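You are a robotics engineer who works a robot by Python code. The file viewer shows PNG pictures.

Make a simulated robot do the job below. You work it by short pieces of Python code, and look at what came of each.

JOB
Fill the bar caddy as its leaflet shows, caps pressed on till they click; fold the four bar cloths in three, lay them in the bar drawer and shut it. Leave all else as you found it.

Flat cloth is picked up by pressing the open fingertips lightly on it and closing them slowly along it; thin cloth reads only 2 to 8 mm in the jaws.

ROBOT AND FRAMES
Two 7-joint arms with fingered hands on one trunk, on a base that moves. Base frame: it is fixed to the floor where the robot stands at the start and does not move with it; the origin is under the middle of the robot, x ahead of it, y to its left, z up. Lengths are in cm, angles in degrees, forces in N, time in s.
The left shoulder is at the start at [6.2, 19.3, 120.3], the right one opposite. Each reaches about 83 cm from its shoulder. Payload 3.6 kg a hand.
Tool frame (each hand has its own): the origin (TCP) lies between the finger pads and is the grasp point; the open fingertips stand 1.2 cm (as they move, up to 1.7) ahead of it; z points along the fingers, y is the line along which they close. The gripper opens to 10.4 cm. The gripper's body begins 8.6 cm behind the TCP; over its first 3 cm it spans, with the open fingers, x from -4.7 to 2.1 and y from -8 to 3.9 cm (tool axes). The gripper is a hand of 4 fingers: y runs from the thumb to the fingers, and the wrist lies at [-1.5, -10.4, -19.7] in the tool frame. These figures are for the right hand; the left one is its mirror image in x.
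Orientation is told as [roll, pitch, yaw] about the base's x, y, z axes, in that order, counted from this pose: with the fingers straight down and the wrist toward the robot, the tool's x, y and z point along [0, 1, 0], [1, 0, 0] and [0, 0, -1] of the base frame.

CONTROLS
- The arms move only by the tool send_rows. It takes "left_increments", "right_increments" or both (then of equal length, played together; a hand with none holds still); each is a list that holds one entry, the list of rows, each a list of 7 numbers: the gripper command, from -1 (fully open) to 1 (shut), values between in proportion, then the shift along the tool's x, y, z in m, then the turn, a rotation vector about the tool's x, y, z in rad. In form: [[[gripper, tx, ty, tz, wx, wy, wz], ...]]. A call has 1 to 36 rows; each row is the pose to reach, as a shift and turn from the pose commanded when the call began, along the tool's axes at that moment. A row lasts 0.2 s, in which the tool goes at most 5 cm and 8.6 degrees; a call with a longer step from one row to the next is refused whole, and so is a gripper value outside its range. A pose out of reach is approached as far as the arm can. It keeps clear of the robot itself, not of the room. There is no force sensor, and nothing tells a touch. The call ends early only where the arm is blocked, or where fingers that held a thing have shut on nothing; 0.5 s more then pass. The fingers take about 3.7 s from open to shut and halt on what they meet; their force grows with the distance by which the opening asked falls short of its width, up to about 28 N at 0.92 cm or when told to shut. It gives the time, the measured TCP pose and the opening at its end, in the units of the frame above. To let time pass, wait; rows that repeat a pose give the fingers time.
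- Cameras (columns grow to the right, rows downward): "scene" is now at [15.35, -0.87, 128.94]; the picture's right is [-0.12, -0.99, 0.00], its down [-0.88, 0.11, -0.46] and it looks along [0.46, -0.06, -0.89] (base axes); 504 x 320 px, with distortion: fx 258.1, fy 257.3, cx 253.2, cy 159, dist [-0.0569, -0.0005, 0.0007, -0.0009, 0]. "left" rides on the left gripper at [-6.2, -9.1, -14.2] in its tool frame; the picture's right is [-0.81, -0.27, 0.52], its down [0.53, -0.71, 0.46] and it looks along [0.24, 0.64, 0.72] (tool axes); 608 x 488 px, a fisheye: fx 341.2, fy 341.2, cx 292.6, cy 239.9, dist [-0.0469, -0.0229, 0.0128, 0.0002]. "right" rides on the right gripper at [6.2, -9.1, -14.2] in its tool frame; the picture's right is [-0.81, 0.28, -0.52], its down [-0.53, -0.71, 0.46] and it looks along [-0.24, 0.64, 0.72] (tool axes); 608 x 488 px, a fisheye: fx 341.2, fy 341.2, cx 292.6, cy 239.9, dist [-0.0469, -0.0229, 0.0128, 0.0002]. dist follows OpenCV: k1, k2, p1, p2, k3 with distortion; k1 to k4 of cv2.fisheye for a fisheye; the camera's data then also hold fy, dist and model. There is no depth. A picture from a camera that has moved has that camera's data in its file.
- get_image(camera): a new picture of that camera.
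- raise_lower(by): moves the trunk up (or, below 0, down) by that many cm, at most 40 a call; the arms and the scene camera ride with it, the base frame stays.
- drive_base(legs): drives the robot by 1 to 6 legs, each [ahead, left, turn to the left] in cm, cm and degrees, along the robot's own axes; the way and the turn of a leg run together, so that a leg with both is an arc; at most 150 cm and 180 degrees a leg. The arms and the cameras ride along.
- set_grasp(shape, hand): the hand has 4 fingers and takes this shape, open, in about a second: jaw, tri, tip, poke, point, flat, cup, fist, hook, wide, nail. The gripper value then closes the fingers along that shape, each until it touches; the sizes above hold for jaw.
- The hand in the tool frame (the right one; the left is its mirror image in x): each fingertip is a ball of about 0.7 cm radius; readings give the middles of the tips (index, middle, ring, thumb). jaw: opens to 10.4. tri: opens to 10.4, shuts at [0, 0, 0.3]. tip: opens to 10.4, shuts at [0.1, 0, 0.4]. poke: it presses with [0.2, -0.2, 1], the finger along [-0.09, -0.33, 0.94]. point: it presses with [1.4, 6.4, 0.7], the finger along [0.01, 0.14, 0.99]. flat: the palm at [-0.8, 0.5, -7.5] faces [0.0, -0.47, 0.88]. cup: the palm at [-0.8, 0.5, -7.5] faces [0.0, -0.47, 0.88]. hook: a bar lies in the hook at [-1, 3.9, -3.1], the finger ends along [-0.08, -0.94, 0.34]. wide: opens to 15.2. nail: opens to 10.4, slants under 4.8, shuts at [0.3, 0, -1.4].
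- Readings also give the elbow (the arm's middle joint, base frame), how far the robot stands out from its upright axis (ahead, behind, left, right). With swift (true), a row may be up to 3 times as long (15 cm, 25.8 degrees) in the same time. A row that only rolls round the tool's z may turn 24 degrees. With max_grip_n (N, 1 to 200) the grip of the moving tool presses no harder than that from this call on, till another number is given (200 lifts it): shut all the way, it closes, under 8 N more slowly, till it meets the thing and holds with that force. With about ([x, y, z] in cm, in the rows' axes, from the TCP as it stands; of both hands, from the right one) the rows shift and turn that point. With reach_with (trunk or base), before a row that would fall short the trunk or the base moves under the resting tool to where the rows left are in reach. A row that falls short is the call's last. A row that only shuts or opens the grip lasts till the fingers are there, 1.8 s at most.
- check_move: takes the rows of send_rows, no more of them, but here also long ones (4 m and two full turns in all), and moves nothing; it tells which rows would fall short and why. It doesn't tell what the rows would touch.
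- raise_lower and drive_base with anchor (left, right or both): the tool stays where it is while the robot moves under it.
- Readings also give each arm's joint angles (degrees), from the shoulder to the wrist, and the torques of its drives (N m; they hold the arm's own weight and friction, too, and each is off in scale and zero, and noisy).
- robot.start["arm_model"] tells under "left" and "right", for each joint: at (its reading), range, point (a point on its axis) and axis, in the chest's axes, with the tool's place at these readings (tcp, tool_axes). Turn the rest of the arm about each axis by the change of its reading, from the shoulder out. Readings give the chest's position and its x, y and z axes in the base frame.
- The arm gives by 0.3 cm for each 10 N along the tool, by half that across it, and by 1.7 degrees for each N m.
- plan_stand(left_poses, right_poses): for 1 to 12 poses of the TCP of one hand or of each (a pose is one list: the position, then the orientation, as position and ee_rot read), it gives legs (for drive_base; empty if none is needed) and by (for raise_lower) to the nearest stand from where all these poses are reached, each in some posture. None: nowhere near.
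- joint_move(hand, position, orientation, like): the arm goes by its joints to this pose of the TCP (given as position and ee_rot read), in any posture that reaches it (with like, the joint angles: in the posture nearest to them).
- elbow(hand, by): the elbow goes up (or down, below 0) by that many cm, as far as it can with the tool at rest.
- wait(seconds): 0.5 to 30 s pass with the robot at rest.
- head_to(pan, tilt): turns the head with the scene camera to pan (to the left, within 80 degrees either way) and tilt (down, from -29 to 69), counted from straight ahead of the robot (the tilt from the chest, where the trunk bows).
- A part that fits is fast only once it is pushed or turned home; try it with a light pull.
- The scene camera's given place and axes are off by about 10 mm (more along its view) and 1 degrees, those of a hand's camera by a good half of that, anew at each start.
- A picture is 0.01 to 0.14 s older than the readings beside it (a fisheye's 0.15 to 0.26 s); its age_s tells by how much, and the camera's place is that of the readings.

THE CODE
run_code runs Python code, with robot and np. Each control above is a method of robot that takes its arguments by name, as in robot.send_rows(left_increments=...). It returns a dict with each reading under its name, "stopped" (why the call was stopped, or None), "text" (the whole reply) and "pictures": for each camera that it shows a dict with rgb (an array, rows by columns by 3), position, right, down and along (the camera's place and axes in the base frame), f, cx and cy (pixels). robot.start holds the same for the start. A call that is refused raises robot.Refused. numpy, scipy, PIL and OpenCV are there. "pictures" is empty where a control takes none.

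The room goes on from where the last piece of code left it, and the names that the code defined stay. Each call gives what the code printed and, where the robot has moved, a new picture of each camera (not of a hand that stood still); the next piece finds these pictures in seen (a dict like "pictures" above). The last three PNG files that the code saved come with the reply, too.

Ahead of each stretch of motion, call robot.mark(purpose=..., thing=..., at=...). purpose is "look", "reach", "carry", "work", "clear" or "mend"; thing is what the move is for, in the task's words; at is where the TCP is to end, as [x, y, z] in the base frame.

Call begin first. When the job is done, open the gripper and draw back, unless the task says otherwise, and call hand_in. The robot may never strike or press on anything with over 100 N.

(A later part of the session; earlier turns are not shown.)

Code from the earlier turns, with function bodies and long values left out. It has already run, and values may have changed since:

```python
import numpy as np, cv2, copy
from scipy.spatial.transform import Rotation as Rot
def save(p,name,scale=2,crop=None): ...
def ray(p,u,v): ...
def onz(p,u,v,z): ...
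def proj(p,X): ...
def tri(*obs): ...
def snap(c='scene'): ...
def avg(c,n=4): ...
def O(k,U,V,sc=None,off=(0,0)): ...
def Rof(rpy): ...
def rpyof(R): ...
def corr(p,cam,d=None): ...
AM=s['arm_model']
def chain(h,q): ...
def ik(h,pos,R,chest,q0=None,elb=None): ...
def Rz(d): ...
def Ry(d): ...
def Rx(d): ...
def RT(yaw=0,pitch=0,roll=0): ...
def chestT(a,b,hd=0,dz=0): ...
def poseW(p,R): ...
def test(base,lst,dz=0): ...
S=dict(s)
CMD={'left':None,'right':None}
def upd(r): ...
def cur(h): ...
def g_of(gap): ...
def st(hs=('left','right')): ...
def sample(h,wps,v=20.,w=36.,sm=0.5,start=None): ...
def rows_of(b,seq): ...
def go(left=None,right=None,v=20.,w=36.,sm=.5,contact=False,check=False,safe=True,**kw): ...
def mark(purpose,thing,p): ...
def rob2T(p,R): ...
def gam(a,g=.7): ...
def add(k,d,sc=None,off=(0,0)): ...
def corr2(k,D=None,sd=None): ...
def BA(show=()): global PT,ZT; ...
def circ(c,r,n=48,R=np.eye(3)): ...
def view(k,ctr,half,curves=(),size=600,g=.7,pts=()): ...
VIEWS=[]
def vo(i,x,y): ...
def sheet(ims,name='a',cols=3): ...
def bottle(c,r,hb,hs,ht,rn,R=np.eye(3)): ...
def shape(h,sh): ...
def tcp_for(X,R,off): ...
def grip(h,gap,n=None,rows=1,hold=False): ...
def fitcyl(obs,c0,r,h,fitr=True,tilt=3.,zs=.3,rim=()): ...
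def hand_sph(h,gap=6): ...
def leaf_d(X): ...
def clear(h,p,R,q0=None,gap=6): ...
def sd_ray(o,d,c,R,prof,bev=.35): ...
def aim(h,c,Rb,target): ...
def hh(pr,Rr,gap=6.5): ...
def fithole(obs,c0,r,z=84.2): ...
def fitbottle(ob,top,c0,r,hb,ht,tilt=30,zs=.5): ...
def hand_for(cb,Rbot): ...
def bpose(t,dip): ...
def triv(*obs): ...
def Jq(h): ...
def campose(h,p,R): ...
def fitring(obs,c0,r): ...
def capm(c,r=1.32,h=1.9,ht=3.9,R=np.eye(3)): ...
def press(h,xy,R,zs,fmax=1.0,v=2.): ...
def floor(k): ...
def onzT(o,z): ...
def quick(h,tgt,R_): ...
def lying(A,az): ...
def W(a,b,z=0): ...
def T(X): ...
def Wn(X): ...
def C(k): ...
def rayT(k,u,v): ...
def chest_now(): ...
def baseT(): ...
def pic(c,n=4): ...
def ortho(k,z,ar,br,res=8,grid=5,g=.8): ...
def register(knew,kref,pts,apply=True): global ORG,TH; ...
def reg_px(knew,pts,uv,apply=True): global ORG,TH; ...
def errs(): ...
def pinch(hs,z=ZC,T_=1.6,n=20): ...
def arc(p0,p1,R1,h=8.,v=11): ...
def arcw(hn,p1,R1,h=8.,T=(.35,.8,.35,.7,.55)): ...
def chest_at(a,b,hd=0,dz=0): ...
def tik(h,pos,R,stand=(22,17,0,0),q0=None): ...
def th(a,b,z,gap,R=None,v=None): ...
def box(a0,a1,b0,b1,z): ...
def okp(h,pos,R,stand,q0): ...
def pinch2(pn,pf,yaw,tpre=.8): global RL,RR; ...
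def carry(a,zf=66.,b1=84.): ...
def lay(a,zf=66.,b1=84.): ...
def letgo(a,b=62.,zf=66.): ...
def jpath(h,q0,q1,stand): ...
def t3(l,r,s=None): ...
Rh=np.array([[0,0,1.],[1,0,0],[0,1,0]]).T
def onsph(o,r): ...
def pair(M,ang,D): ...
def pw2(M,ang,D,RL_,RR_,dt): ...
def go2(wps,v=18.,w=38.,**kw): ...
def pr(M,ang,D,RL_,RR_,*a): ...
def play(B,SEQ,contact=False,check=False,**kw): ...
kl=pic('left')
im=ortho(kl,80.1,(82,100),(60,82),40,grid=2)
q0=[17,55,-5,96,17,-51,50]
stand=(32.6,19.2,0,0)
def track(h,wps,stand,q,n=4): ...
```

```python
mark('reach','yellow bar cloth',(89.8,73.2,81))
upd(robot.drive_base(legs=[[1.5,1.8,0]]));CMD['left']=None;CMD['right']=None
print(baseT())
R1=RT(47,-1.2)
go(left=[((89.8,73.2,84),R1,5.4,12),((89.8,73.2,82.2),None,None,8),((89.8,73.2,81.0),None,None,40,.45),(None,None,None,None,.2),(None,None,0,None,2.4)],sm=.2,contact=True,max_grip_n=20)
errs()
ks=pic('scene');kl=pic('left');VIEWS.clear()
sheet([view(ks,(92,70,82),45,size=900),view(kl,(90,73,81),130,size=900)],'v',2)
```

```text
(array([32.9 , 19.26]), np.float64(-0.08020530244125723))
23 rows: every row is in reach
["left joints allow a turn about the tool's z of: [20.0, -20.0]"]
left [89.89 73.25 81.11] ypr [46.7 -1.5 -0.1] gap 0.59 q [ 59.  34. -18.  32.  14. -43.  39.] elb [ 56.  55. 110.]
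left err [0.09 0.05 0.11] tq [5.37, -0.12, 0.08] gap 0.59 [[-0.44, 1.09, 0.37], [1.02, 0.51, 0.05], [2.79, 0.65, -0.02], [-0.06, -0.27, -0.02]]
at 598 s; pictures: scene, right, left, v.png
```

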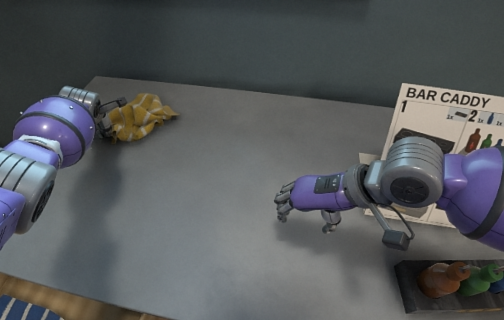

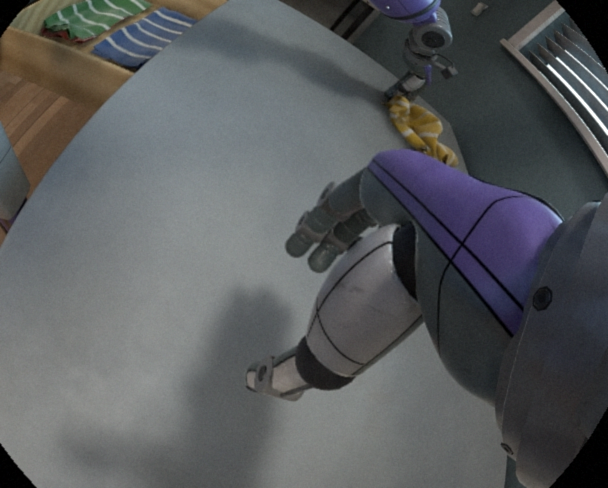

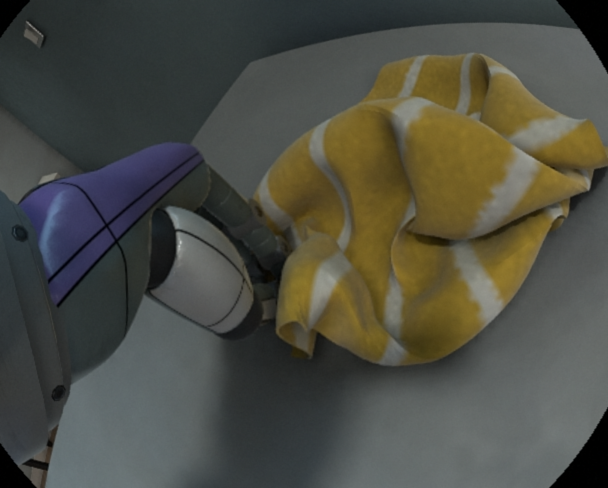

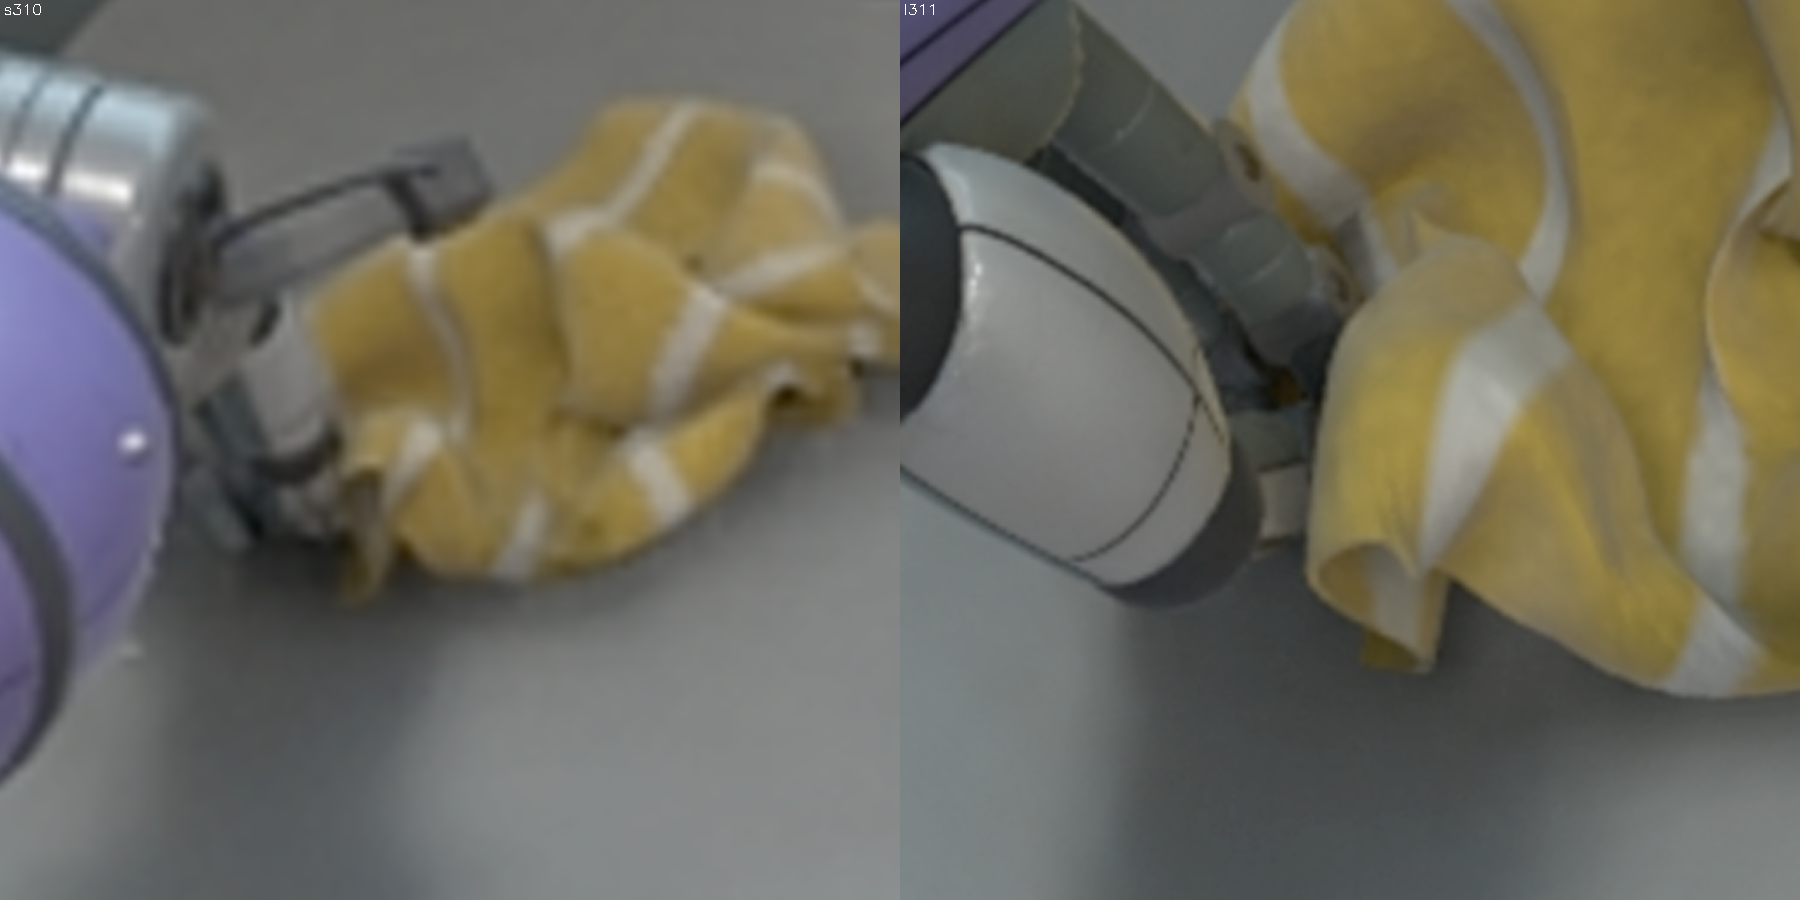

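```python
mark('carry','yellow bar cloth',(85,44,123))
go(left=[((89.5,72.8,84),None,None,8),((87.5,68,96),RT(30,-16),None,16)],sm=.4)
errs()
ks=pic('scene');kl=pic('left');kr=pic('right');VIEWS.clear()
sheet([view(ks,(92,68,88),60,size=660),view(kl,(304,244),240,size=660),view(kr,(90,68,88),70,size=660)],'v',3)
```

```text
8 rows: every row is in reach
["left joints allow a turn about the tool's z of: [110.0, -120.0]"]
left [87.55 68.03 96.  ] ypr [ 29.7 -16.3   0.2] gap 0.47 q [ 33.  52. -10.  91.  19. -57.  45.] elb [ 45.  63. 109.]
at 600 s; pictures: scene, left, v.png
```

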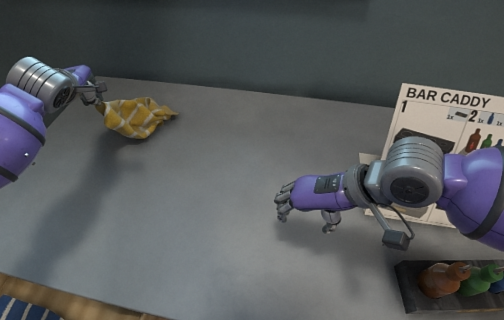

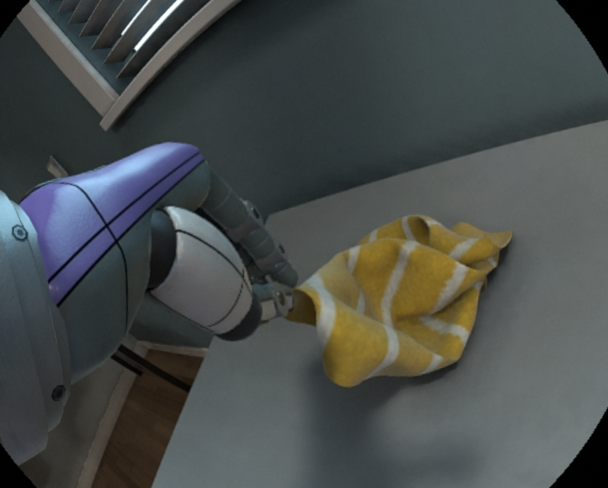

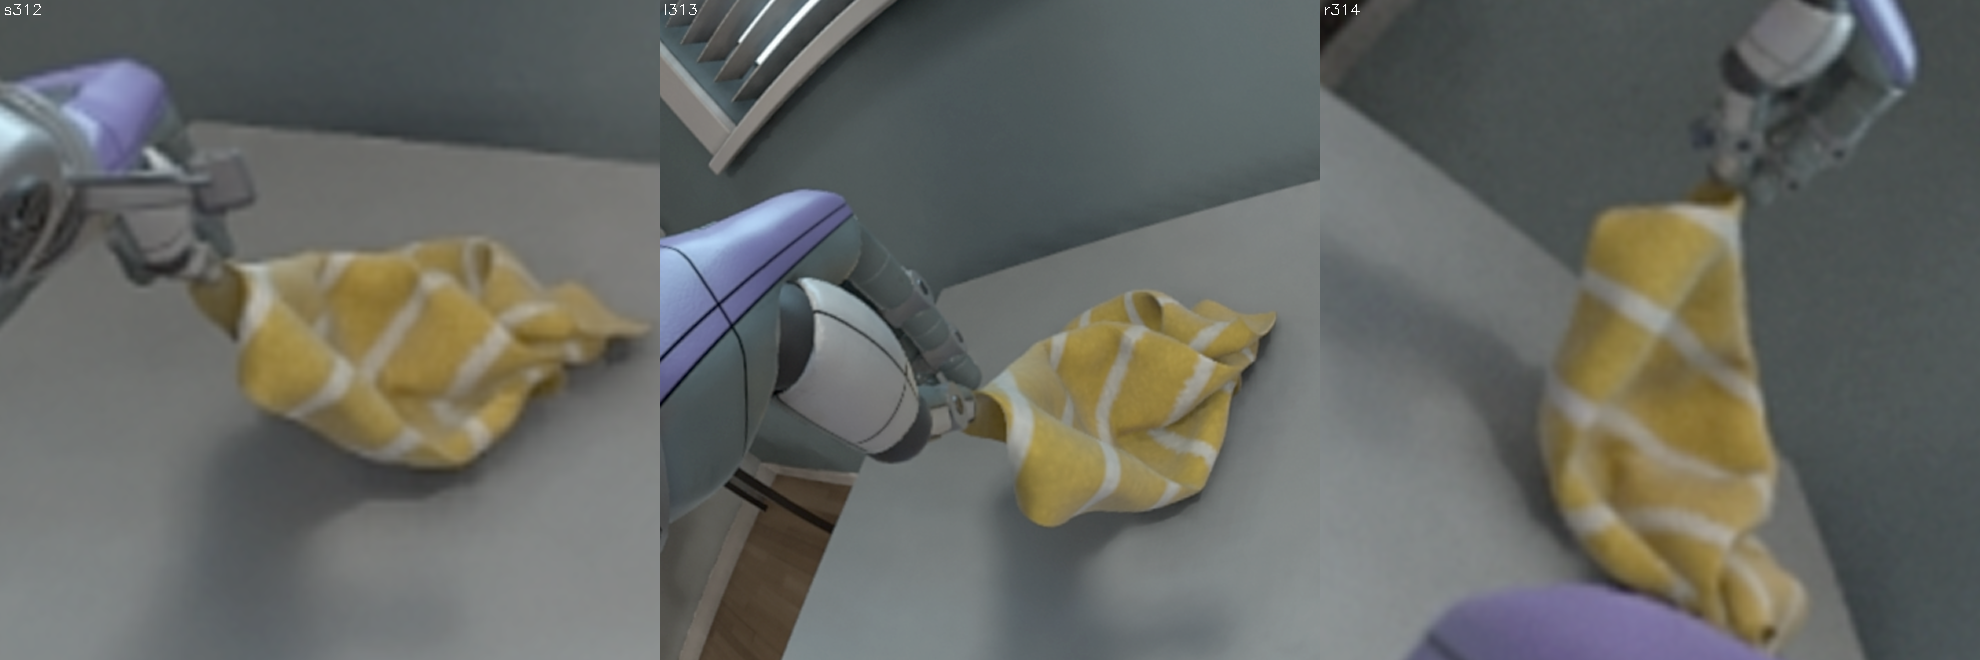

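```python
from scipy.spatial.transform import Slerp
stand=(*baseT()[0],0,0)
Rm=Slerp([0,1],Rot.from_matrix([cur('right')[1],Rh]))(.5).as_matrix()
track('right',[cur('right'),((73,23,99),Rm),((79,28,103),Rh)],stand,np.array(S['right_joint angles'],float))
L_=[((86.5,60,111),RT(10,-30),None,14),((85,51,122.5),RT(-12,-42),None,12)]
R_=[((73,23,99),Rm,None,14),((79,28,103),Rh,7.5,14)]
print(go(left=L_,right=R_,check=True))
```

```text
[73. 23. 99.] e 0.0 marg 38(j4) q [ 64.  44. -72. 106. 104. -26.  -3.] elb [ 55. -20. 112.] wr [ 72.   3. 108.]
[ 79.  28. 103.] e 0.0 marg 41(j5) q [ 47.  32. -63. 103. 123.   5.   9.] elb [ 52. -15. 104.] wr [ 69.   8. 102.]
19 rows: every row is in reach
True
at 600 s; pictures: scene
```

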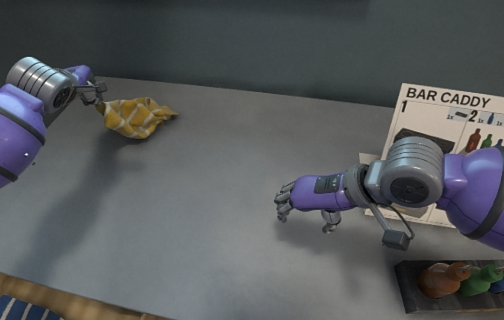

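```python
Rh2=Rx(-25)@Rh
Rm=Slerp([0,1],Rot.from_matrix([cur('right')[1],Rh2]))(.5).as_matrix()
track('right',[cur('right'),((73,25,99),Rm),((78,32,105),Rh2)],stand,np.array(S['right_joint angles'],float))
L_=[((86.5,61,111),RT(10,-30),None,12),((84,53,123),RT(-12,-42),None,11)]
R_=[((73,25,99),Rm,None,14),((78,32,105),Rh2,7.5,14)]
go(left=L_,right=R_)
ks=pic('scene');kl=pic('left');kr=pic('right');VIEWS.clear()
sheet([view(ks,(84,53,103),110,size=660),view(kl,(304,244),240,size=660),view(kr,(84,53,103),220,size=660)],'v',3)
```

```text
[73. 25. 99.] e 0.0 marg 31(j4) q [ 68.  40. -72. 113.  65. -36.  33.] elb [ 57. -18. 112.] wr [ 70.   7. 112.]
[ 78.  32. 105.] e 0.0 marg 30(j4) q [ 44.  19. -47. 114.  26. -47.  84.] elb [ 52.  -8. 101.] wr [ 68.  13. 112.]
17 rows: every row is in reach
["left joints allow a turn about the tool's z of: [10.0, -140.0]", "right joints allow a turn about the tool's z of: [130.0, -340.0]"]
left [ 84.07  53.1  123.07] ypr [-11.4 -42.   -0.8] gap 0.46 q [ 14.  76.  19. 121.  59. -36.  26.] elb [ 39.  69. 120.]
right [ 77.99  31.96 104.97] ypr [ 0.2 -0.2 65.1] gap 7.72 q [ 45.  21. -49. 115.  26. -45.  86.] elb [ 52.  -9. 102.]
at 605 s; pictures: scene, right, left, v.png
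```

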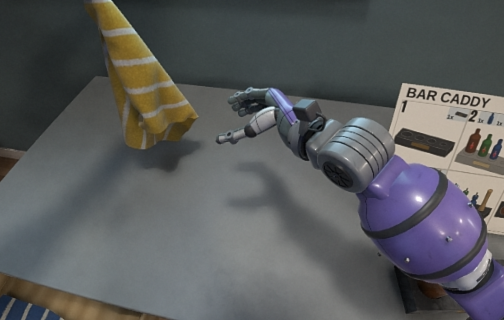

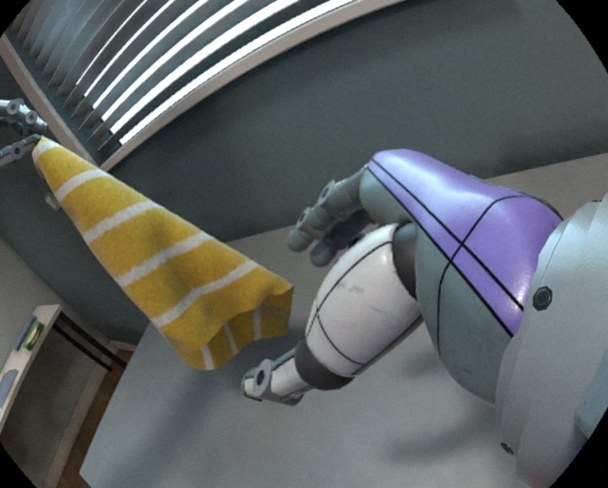

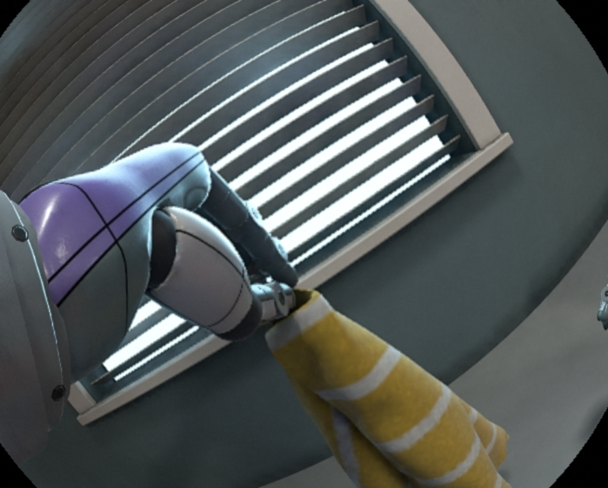

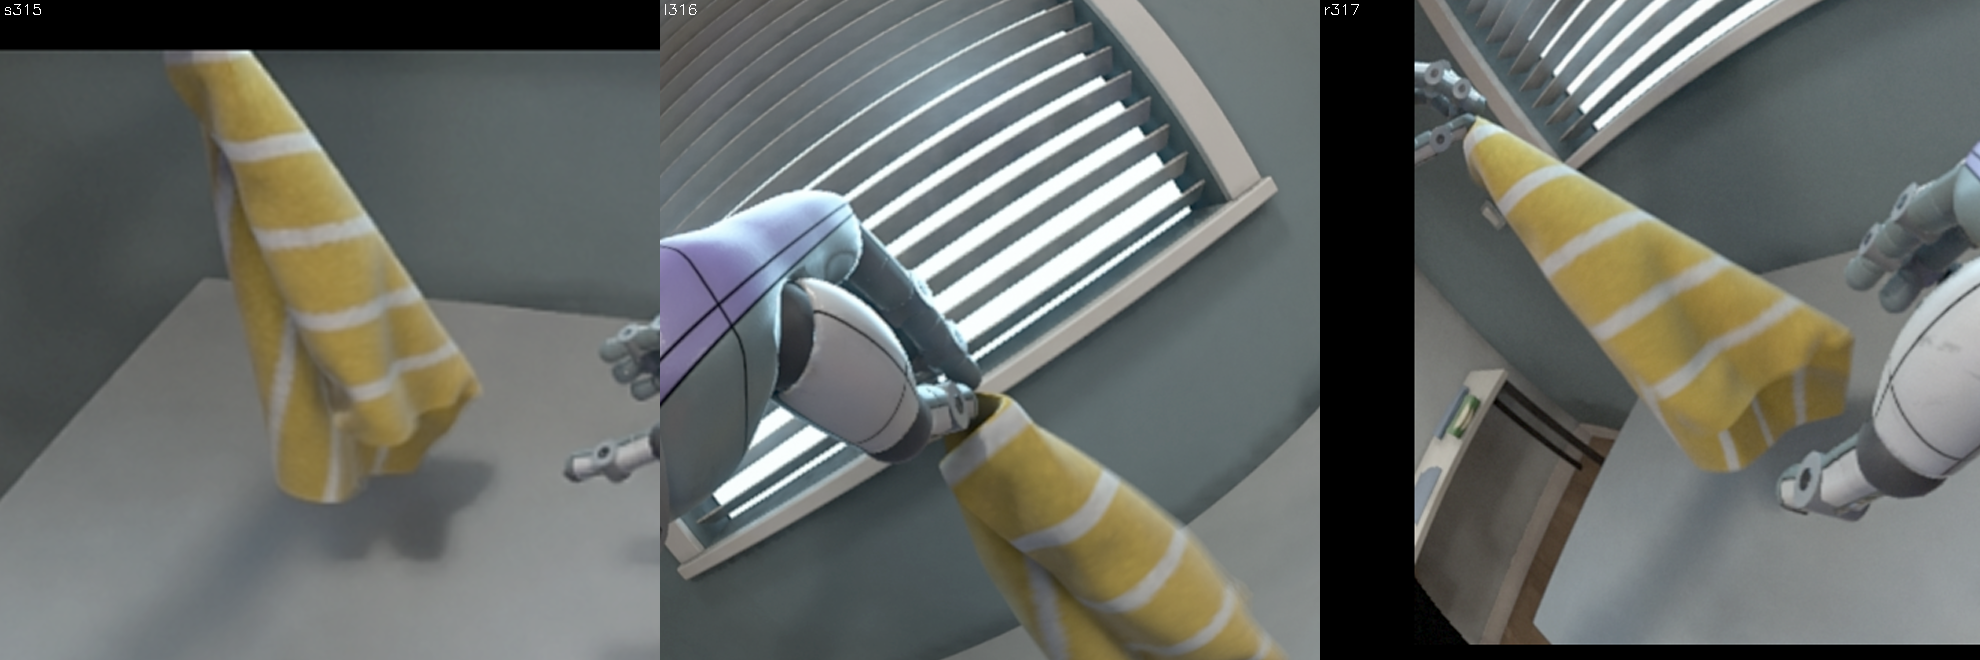

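```python
ks=pic('scene');kl=pic('left');kr=pic('right');VIEWS.clear()
sheet([view(ks,(150,95),62,size=980,g=.6),view(kr,(175,270),140,size=980,g=.6)],'v',2)
sheet([view(kl,(380,380),130,size=900,g=.55)],'w',1)
```

```text
at 608 s; pictures: v.png, w.png
```

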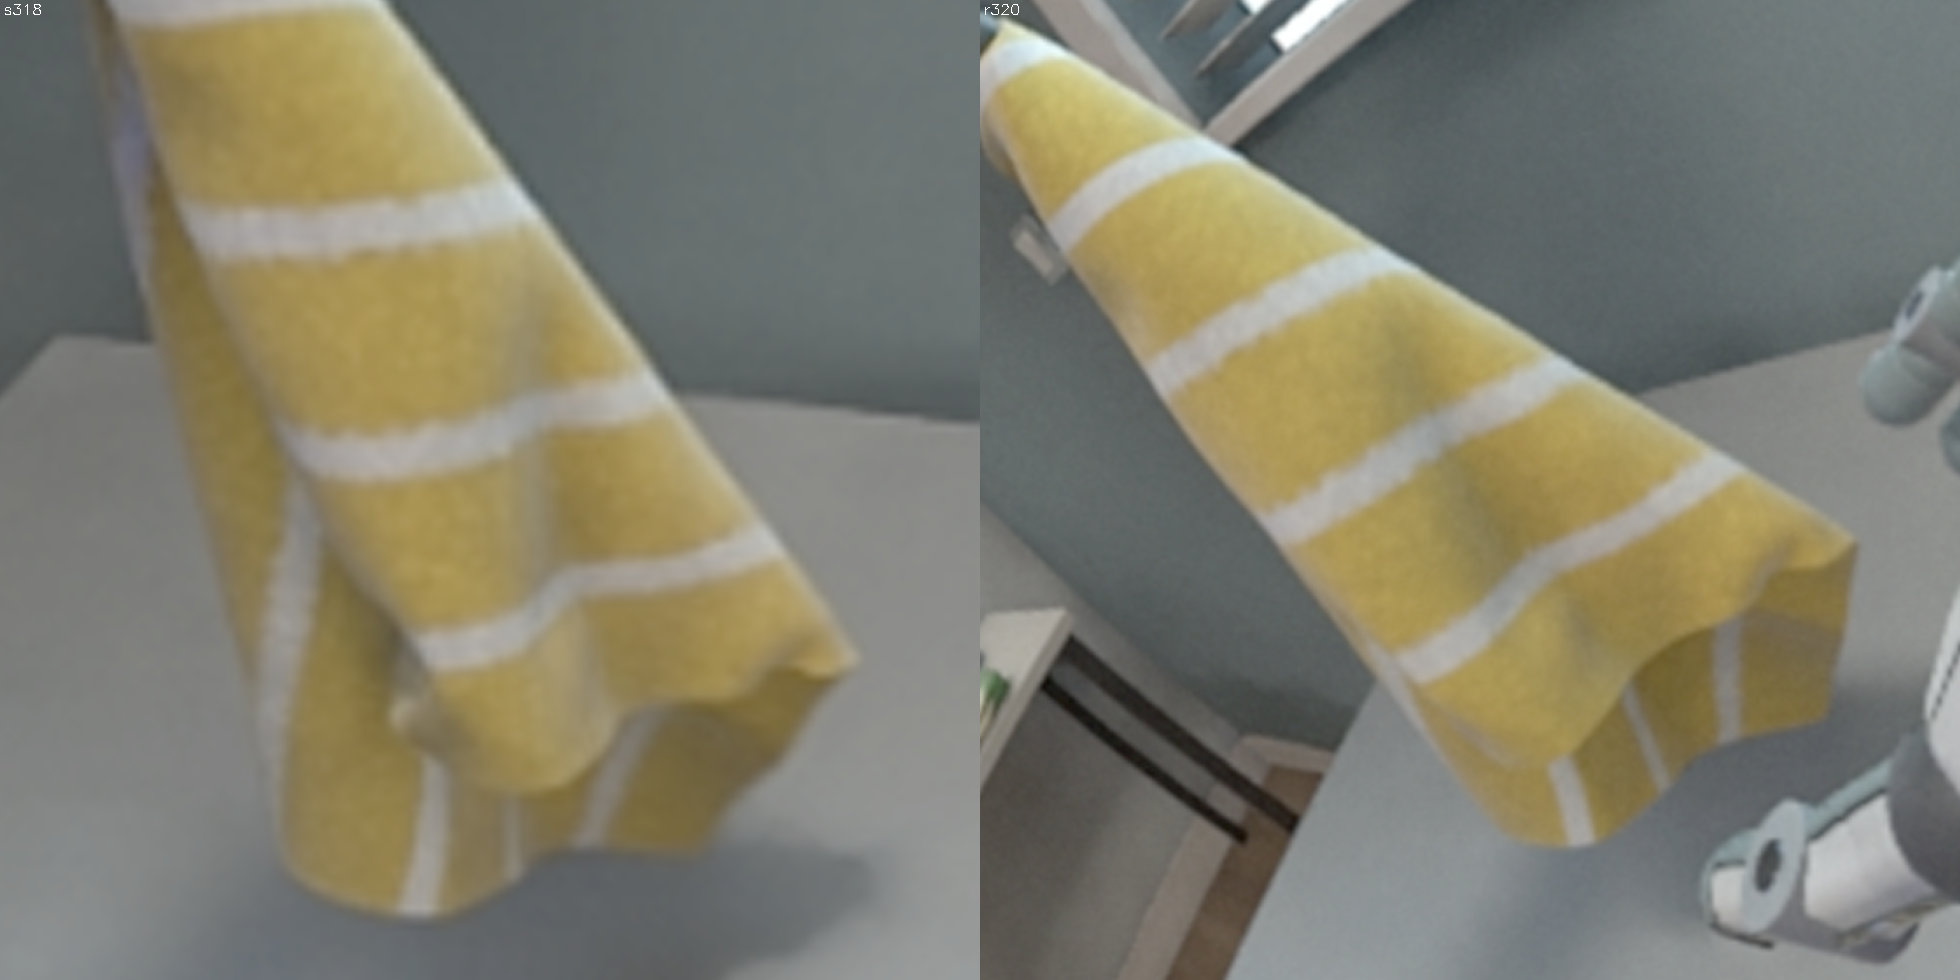

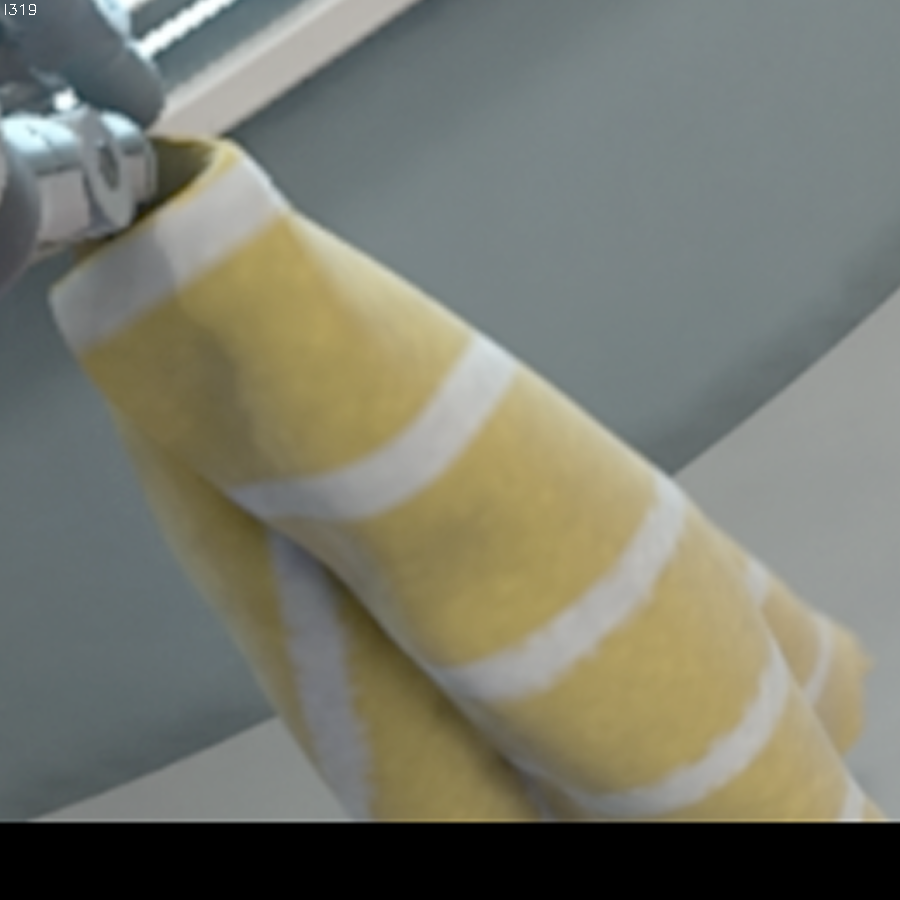

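```python
pairs={'Rtip':((857,662),(875,543)),'C3':((705,850),(846,716)),'lobe':((530,790),(550,768)),'mid':((625,715),(650,672)),'mid2':((790,662),(795,570)),'s2bot':((420,914),(600,843)),'s3bot':((513,876),(684,786)),'s4bot':((590,848),(750,738)),'s5left':((425,655),(425,672)),'s4left':((298,450),(295,530)),'s3left':((190,225),(172,378)),'s5R':((775,540),(745,465)),'s5mid':((570,585),(560,565))}
PT={}
for n_,(u1,u2) in pairs.items():
    PT[n_],e_=triv(vo(0,*u1),vo(1,*u2));print(n_,PT[n_],e_,'dist to grip',np.round(np.linalg.norm(PT[n_]-cur('left')[0]),1))
o_,d_=rayT(*vo(0,400,715))
for t in (58,61,64,67,70): print(t,o_+t*d_,np.linalg.norm(o_+t*d_-cur('left')[0]))
o_,d_=rayT(*vo(0,285,850))
for t in (64,67,70,73,76): print(t,o_+t*d_,np.linalg.norm(o_+t*d_-cur('left')[0]))
```

```text
Rtip [89.09 43.71 93.6 ] [0.31, 0.31] dist to grip 31.3
C3 [88.19 50.54 84.73] [0.32, 0.32] dist to grip 38.6
lobe [78.44 48.26 97.87] [0.11, 0.11] dist to grip 26.3
mid [82.66 47.73 96.55] [0.08, 0.08] dist to grip 27.1
mid2 [86.8  44.64 95.47] [0.25, 0.25] dist to grip 29.0
s2bot [79.57 54.82 90.11] [0.05, 0.05] dist to grip 33.3
s3bot [83.22 54.21 87.97] [0.13, 0.13] dist to grip 35.1
s4bot [86.17 53.35 86.44] [0.28, 0.28] dist to grip 36.7
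s5left [ 78.94  49.99 101.84] [0.1, 0.1] dist to grip 22.1
s4left [ 80.39  52.21 106.59] [0.03, 0.03] dist to grip 16.9
s3left [ 81.31  53.1  111.93] [0.08, 0.08] dist to grip 11.5
s5R [88.28 44.9  98.69] [0.22, 0.22] dist to grip 26.1
s5mid [ 83.67  48.63 100.36] [0.18, 0.18] dist to grip 23.1
58 [79.42 52.03 98.85] 24.685409880230527
61 [81.13 53.6  96.95] 26.290853613758458
64 [82.84 55.17 95.05] 28.12558455437272
67 [84.54 56.74 93.15] 30.147769889500335
70 [86.25 58.31 91.25] 32.322245468026445
64 [78.66 57.33 93.39] 30.460866758147212
67 [80.18 59.01 91.41] 32.43635570807507
70 [81.69 60.68 89.44] 34.55965768904474
73 [83.2  62.35 87.46] 36.80519946348784
76 [84.71 64.02 85.48] 39.151953661475204
at 608 s; pictures: none, as the robot has not moved
```

```python
qr=np.array(S['right_joint angles'],float)
for yw,tl in ((-40,-10),(-40,-20),(-30,-15),(-25,-25),(-45,-35)):
    Rg=Rz(yw)@Rx(tl)@Rh;tgt=np.array((79.6,49,99.9));pre=tgt-6*Rg[:,2]
    print(yw,tl);track('right',[cur('right'),(pre,Rg),(tgt,Rg)],stand,qr)
    print(go(right=[(pre,Rg,6),(tgt,Rg,None,8)],check=True))
```

```text
-40 -10
[ 76.  44. 101.] e 0.0 marg 1(j2) q [ 15. -22. -53.  86. -77. -44. 145.] elb [38. 13. 99.] wr [ 55.  36. 103.]
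[ 80.  49. 100.] e 0.0 marg 0(j2) q [ 38. -23. -65.  67. -66. -57. 161.] elb [ 48.  14. 102.] wr [ 59.  41. 102.]
13 rows: every row is in reach
True
-40 -20
[ 76.  45. 102.] e 0.0 marg 2(j2) q [ 23. -21. -58.  90. -60. -59. 129.] elb [41. 13. 99.] wr [ 56.  37. 107.]
[ 80.  49. 100.] e 0.0 marg 0(j2) q [ 42. -23. -67.  71. -51. -65. 147.] elb [ 49.  14. 103.] wr [ 59.  41. 105.]
12 rows: every row is in reach
True
-30 -15
[ 77.  44. 101.] e 0.0 marg 3(j2) q [ 17. -20. -48.  94. -51. -38. 117.] elb [38. 12. 98.] wr [ 58.  32. 105.]
[ 80.  49. 100.] e 0.0 marg 0(j2) q [ 30. -23. -52.  76. -58. -41. 136.] elb [ 44.  14. 100.] wr [ 61.  37. 104.]
11 rows: every row is in reach
True
-25 -25
[ 77.  44. 102.] e 0.0 marg 9(j2) q [ 30. -14. -54.  98. -33. -56. 108.] elb [45.  9. 99.] wr [ 60.  32. 109.]
[ 80.  49. 100.] e 0.0 marg 2(j2) q [ 34. -21. -54.  80. -38. -49. 116.] elb [ 47.  13. 101.] wr [ 62.  37. 107.]
10 rows: every row is in reach
True
-45 -35
[ 76.  46. 103.] e 0.0 marg 0(j2) q [ 47. -23. -70.  85. -37. -92. 130.] elb [ 51.  14. 104.] wr [ 57.  41. 113.]
[ 80.  49. 100.] e 2.8 marg 1(j2) q [ 65. -22. -84.  69. -16. -89. 150.] elb [ 60.  14. 113.] wr [ 61.  43. 109.]
13 rows: right hand would fall short: row 12, 13 (row 12: joint 2 at its end (1 is at the shoulder); short by 0.4 cm and 0.0 degrees; no clear posture reaches the last pose from here; it does with the base 7.1 cm ahead and 7.1 to the left; it does with the tool turned by [8.0, 3.0, 12.0] degrees about the base axes; with reach_with the robot looks for a place from which the rows are in reach)
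False
at 610 s; pictures: scene
```

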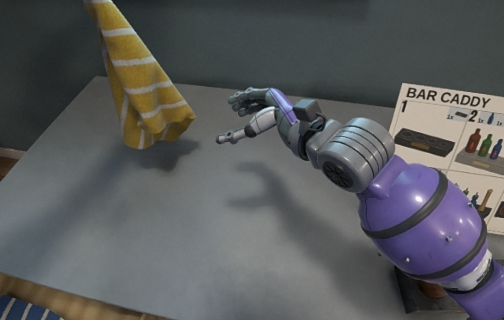

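```python
Rg=Rz(-27)@Rx(-15)@Rh
L_=[((88,49,123),RT(10,-42),None,6,1.8)]
R_=[((80.5,34.5,102),Rg,5.4,8,1.8)]
track('left',[cur('left'),L_[0][:2]],stand,np.array(S['left_joint angles'],float))
track('right',[cur('right'),R_[0][:2],((85,42.5,100),Rg)],stand,qr)
mark('reach','yellow bar cloth',(85,42.5,100))
go(left=L_,right=R_,sm=.8)
import time;time.sleep(2)
ks=pic('scene');kl=pic('left');kr=pic('right');VIEWS.clear()
sheet([view(ks,(86,46,100),62,size=980,g=.6),view(kr,(86,46,102),170,size=980,g=.6)],'v',2)
```

```text
[ 88.  49. 123.] e 0.0 marg 17(j4) q [ 53.  54. -15. 127.  18. -74.  46.] elb [ 50.  63. 114.] wr [ 67.  47. 131.]
[ 80.  34. 102.] e 0.0 marg 17(j2) q [ 21.  -6. -40. 107. -24. -39. 102.] elb [41.  4. 97.] wr [ 62.  22. 106.]
[ 85.  42. 100.] e 0.0 marg 3(j2) q [ 28. -20. -36.  82. -36. -29. 108.] elb [ 45.  12. 100.] wr [ 67.  30. 104.]
13 rows: every row is in reach
["left joints allow a turn about the tool's z of: [230.0, -100.0]", "right joints allow a turn about the tool's z of: [30.0, -310.0]"]
left [ 88.05  49.05 122.96] ypr [  9.8 -42.2   0.1] gap 0.46 q [ 56.  57. -20. 127.  18. -73.  50.] elb [ 50.  64. 115.]
right [ 80.47  34.51 101.96] ypr [-27.4   0.1  74.6] gap 5.59 q [ 24.  -1. -43. 107. -26. -42. 109.] elb [43.  3. 97.]
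at 613 s; pictures: scene, right, left, v.png
```

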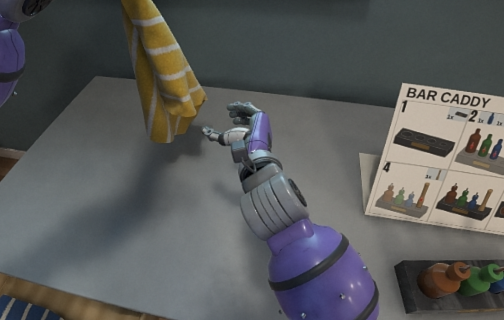

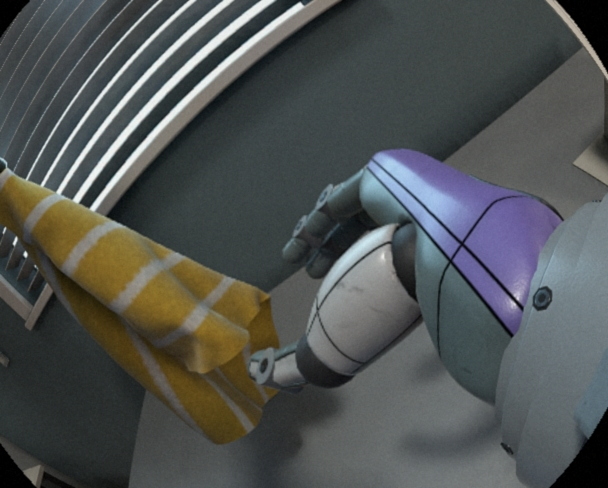

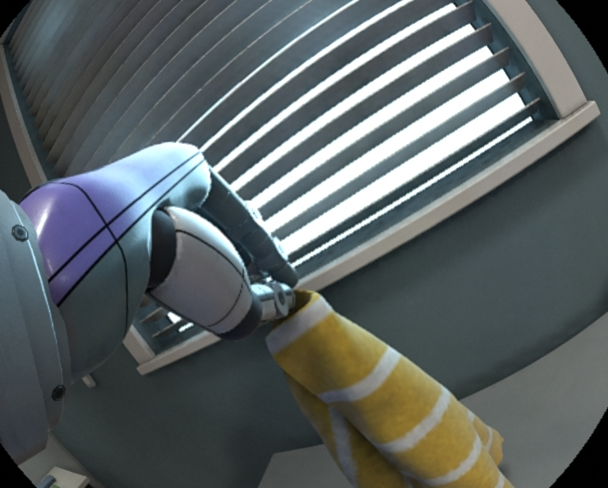

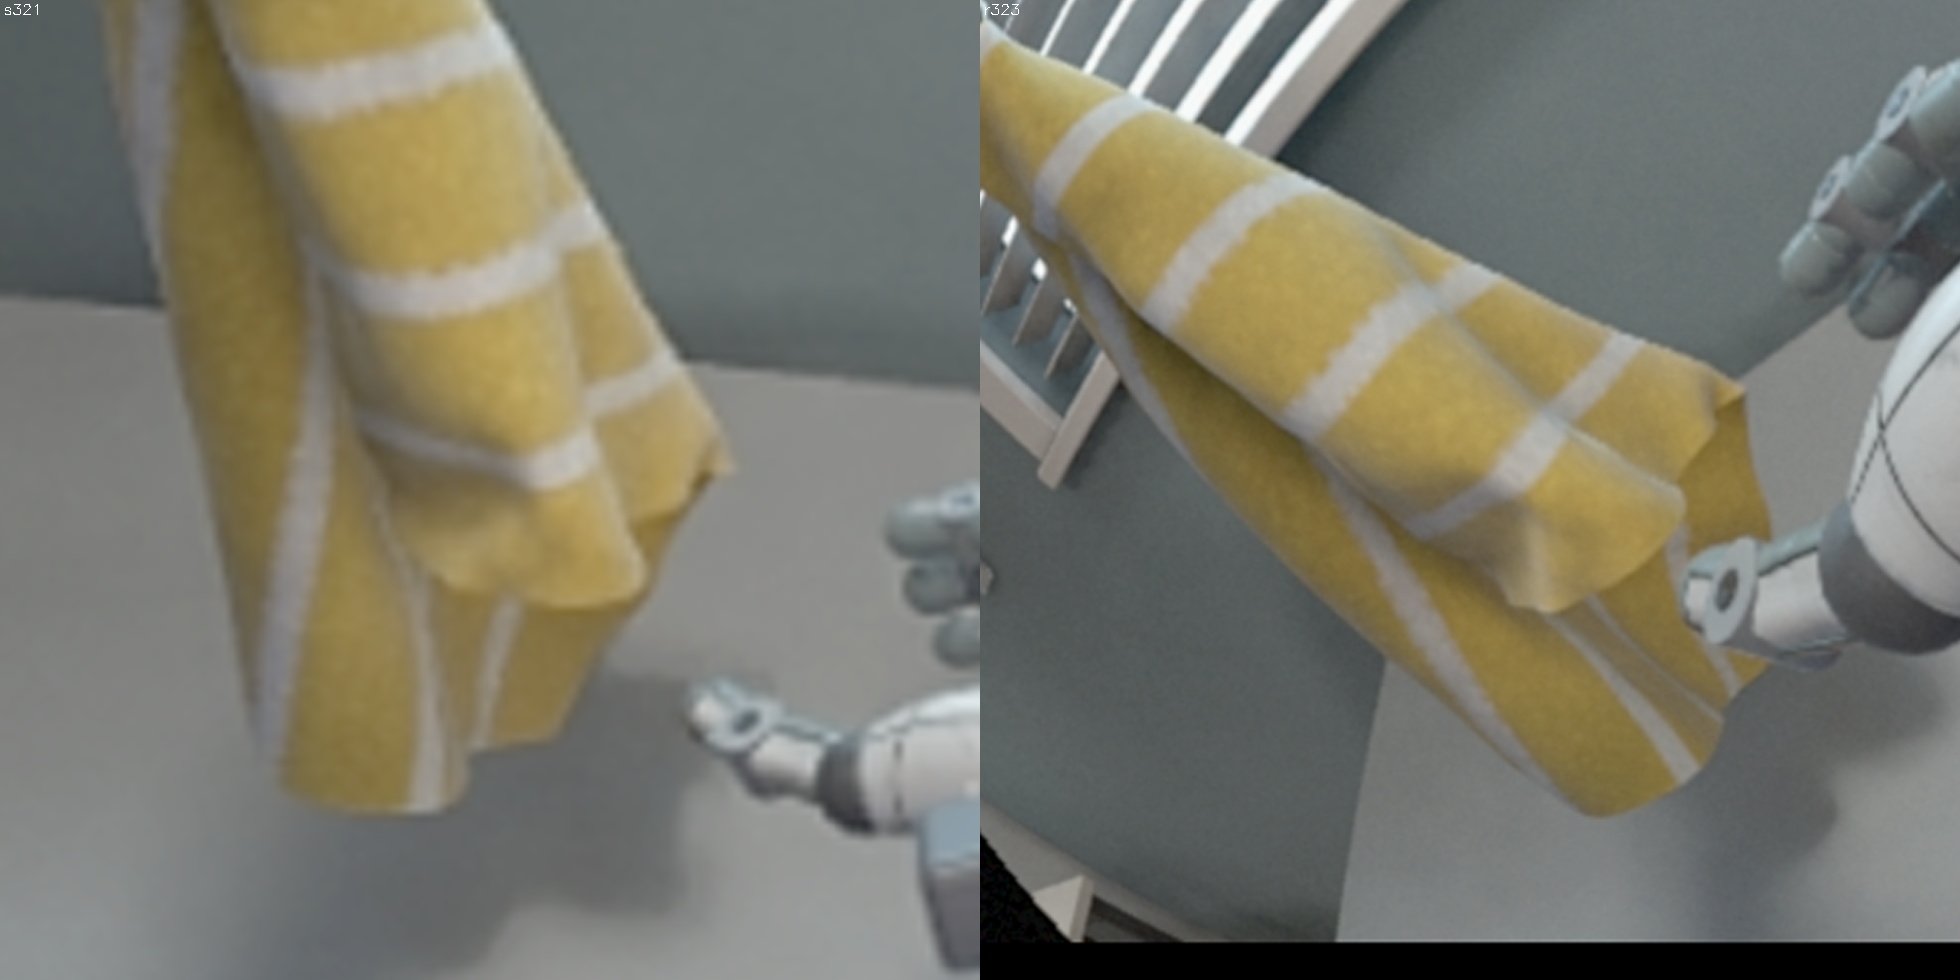

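```python
ks=pic('scene');kl=pic('left');kr=pic('right');VIEWS.clear()
sheet([view(ks,(86,46,100),62,size=980,g=.6),view(kr,(86,46,102),170,size=980,g=.6)],'v',2)
pairs={'Rtip':((733,470),(765,392)),'lobe':((643,580),(703,510)),'bend':((478,597),(568,610)),'s5left':((365,420),(435,530)),'s5mid':((545,470),(535,478)),'s2bot':((428,810),(710,775))}
for n_,(u1,u2) in pairs.items():
    PT[n_],e_=triv(vo(0,*u1),vo(1,*u2));print(n_,PT[n_],e_,'dist to grip',np.round(np.linalg.norm(PT[n_]-cur('left')[0]),1))
# lower edge of the cloth: points on rays at the known distance from the left grip
def onsphere(i,x,y,r):
    o_,d_=rayT(*vo(i,x,y));c=cur('left')[0]+cur('left')[1][:,2]*.3;b_=d_@(c-o_);D_=b_**2-((c-o_)@(c-o_)-r*r)
    return [np.round(o_+(b_+s*np.sqrt(max(D_,0)))*d_,1) for s in(-1,1)]
for x,y in ((643,580),(600,606),(540,603),(478,597),(435,572),(400,530)): print((x,y),onsphere(0,x,y,26.4))
```

```text
Rtip [95.51 42.96 93.54] [0.05, 0.05] dist to grip 31.0
lobe [85.95 42.03 97.49] [0.09, 0.09] dist to grip 26.5
bend [82.82 45.21 99.27] [0.15, 0.15] dist to grip 24.6
s5left [ 86.21  49.13 101.88] [0.08, 0.08] dist to grip 21.2
s5mid [ 84.61  43.39 102.17] [0.03, 0.03] dist to grip 21.8
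s2bot [83.11 49.49 89.66] [0.15, 0.15] dist to grip 33.7
(643, 580) [array([ 69. ,  33.4, 113.7]), array([86. , 42.1, 97.4])]
(600, 606) [array([ 68.7,  34. , 113.4]), array([84.8, 43. , 97.3])]
(540, 603) [array([ 68. ,  34.6, 114. ]), array([85.1, 44.9, 96.9])]
(478, 597) [array([ 67.3,  35.2, 114.7]), array([85.3, 46.9, 96.6])]
(435, 572) [array([ 66.8,  35.5, 115.5]), array([86.3, 48.7, 96.4])]
(400, 530) [array([ 66.4,  35.6, 116.7]), array([87.9, 50.4, 96.4])]
at 613 s; pictures: v.png
```

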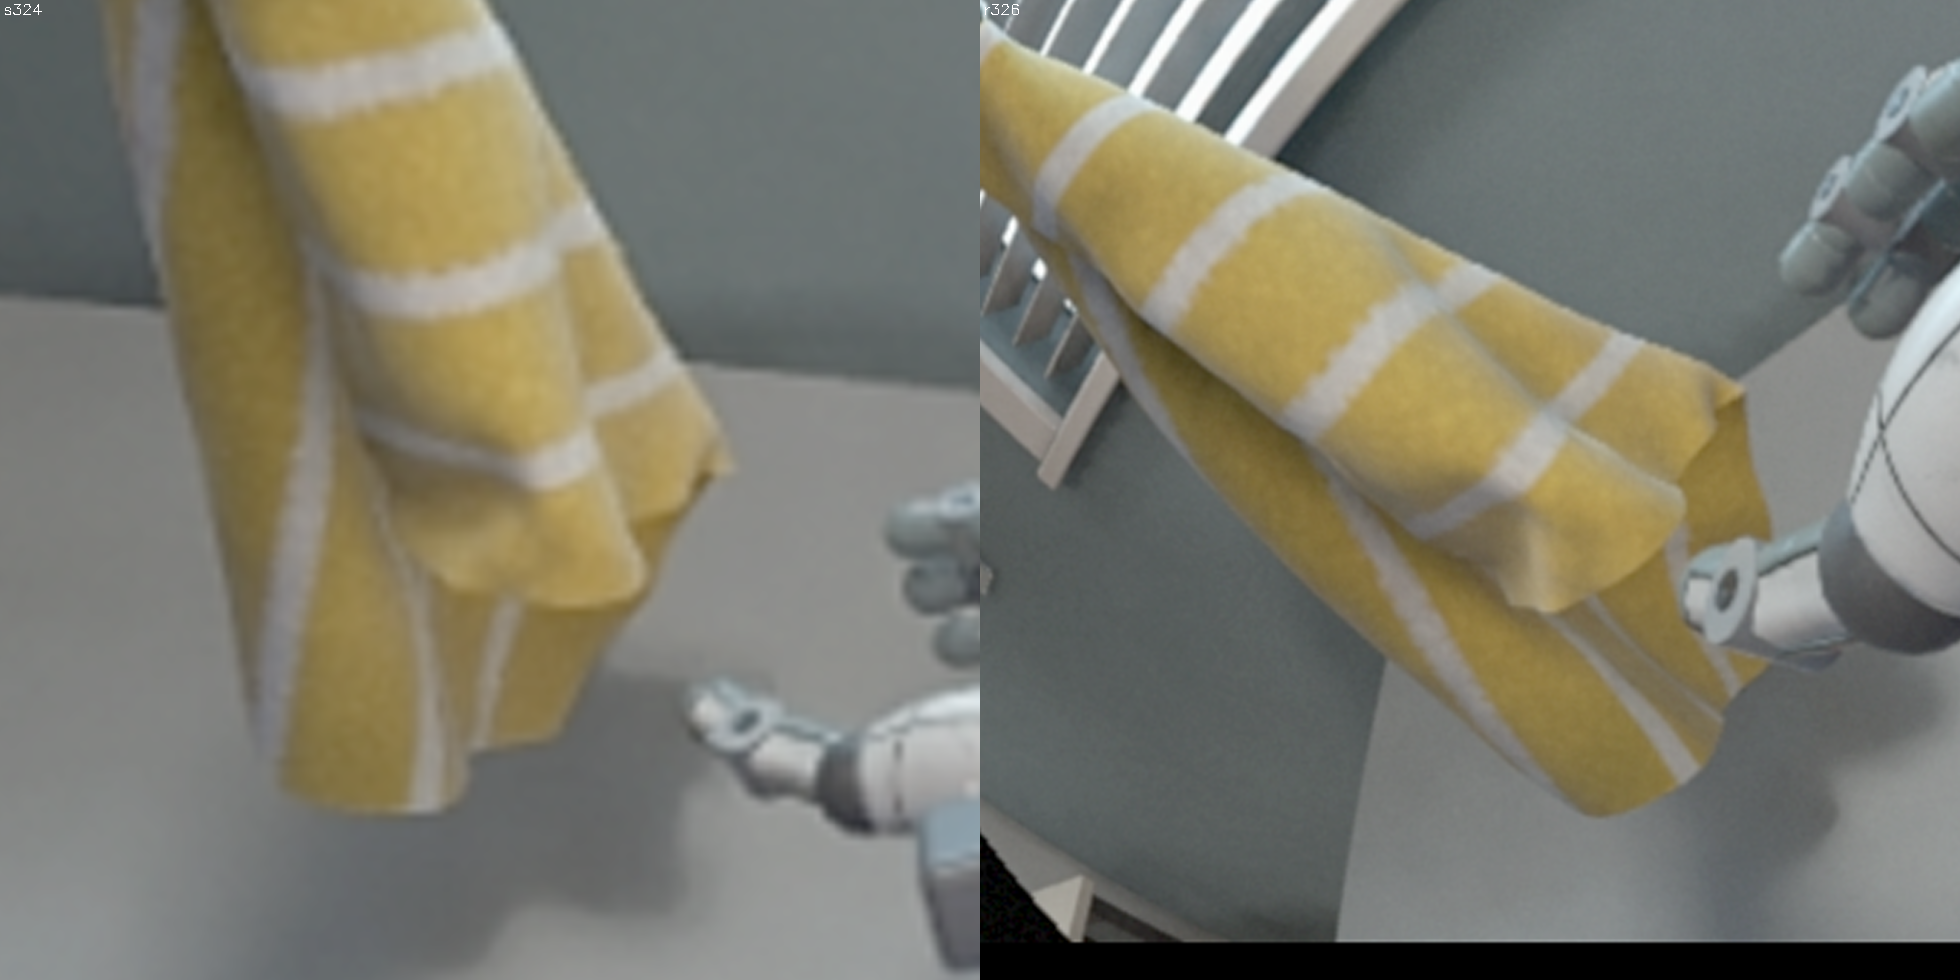

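```python
Rg=Rz(-27)@Rx(-13)@Rh
go(right=[((83.4,39.8,100.8),Rg,7.2,8),((85.9,44.7,99.6),None,None,6),(None,None,0,None,2.8)],sm=.3,max_grip_n=20)
errs()
ks=pic('scene');kl=pic('left');kr=pic('right');VIEWS.clear()
sheet([view(ks,(86,46,100),62,size=980,g=.6),view(kr,(86,46,102),170,size=980,g=.6)],'v',2)
```

```text
25 rows: every row is in reach
["right joints allow a turn about the tool's z of: [70.0, -30.0]"]
right [85.93 44.72 99.73] ypr [-27.    0.1  77.1] gap 0.64 q [ 48.  -8. -62.  75. -41. -41. 148.] elb [ 53.   7. 102.]
at 620 s; pictures: scene, right, v.png
```

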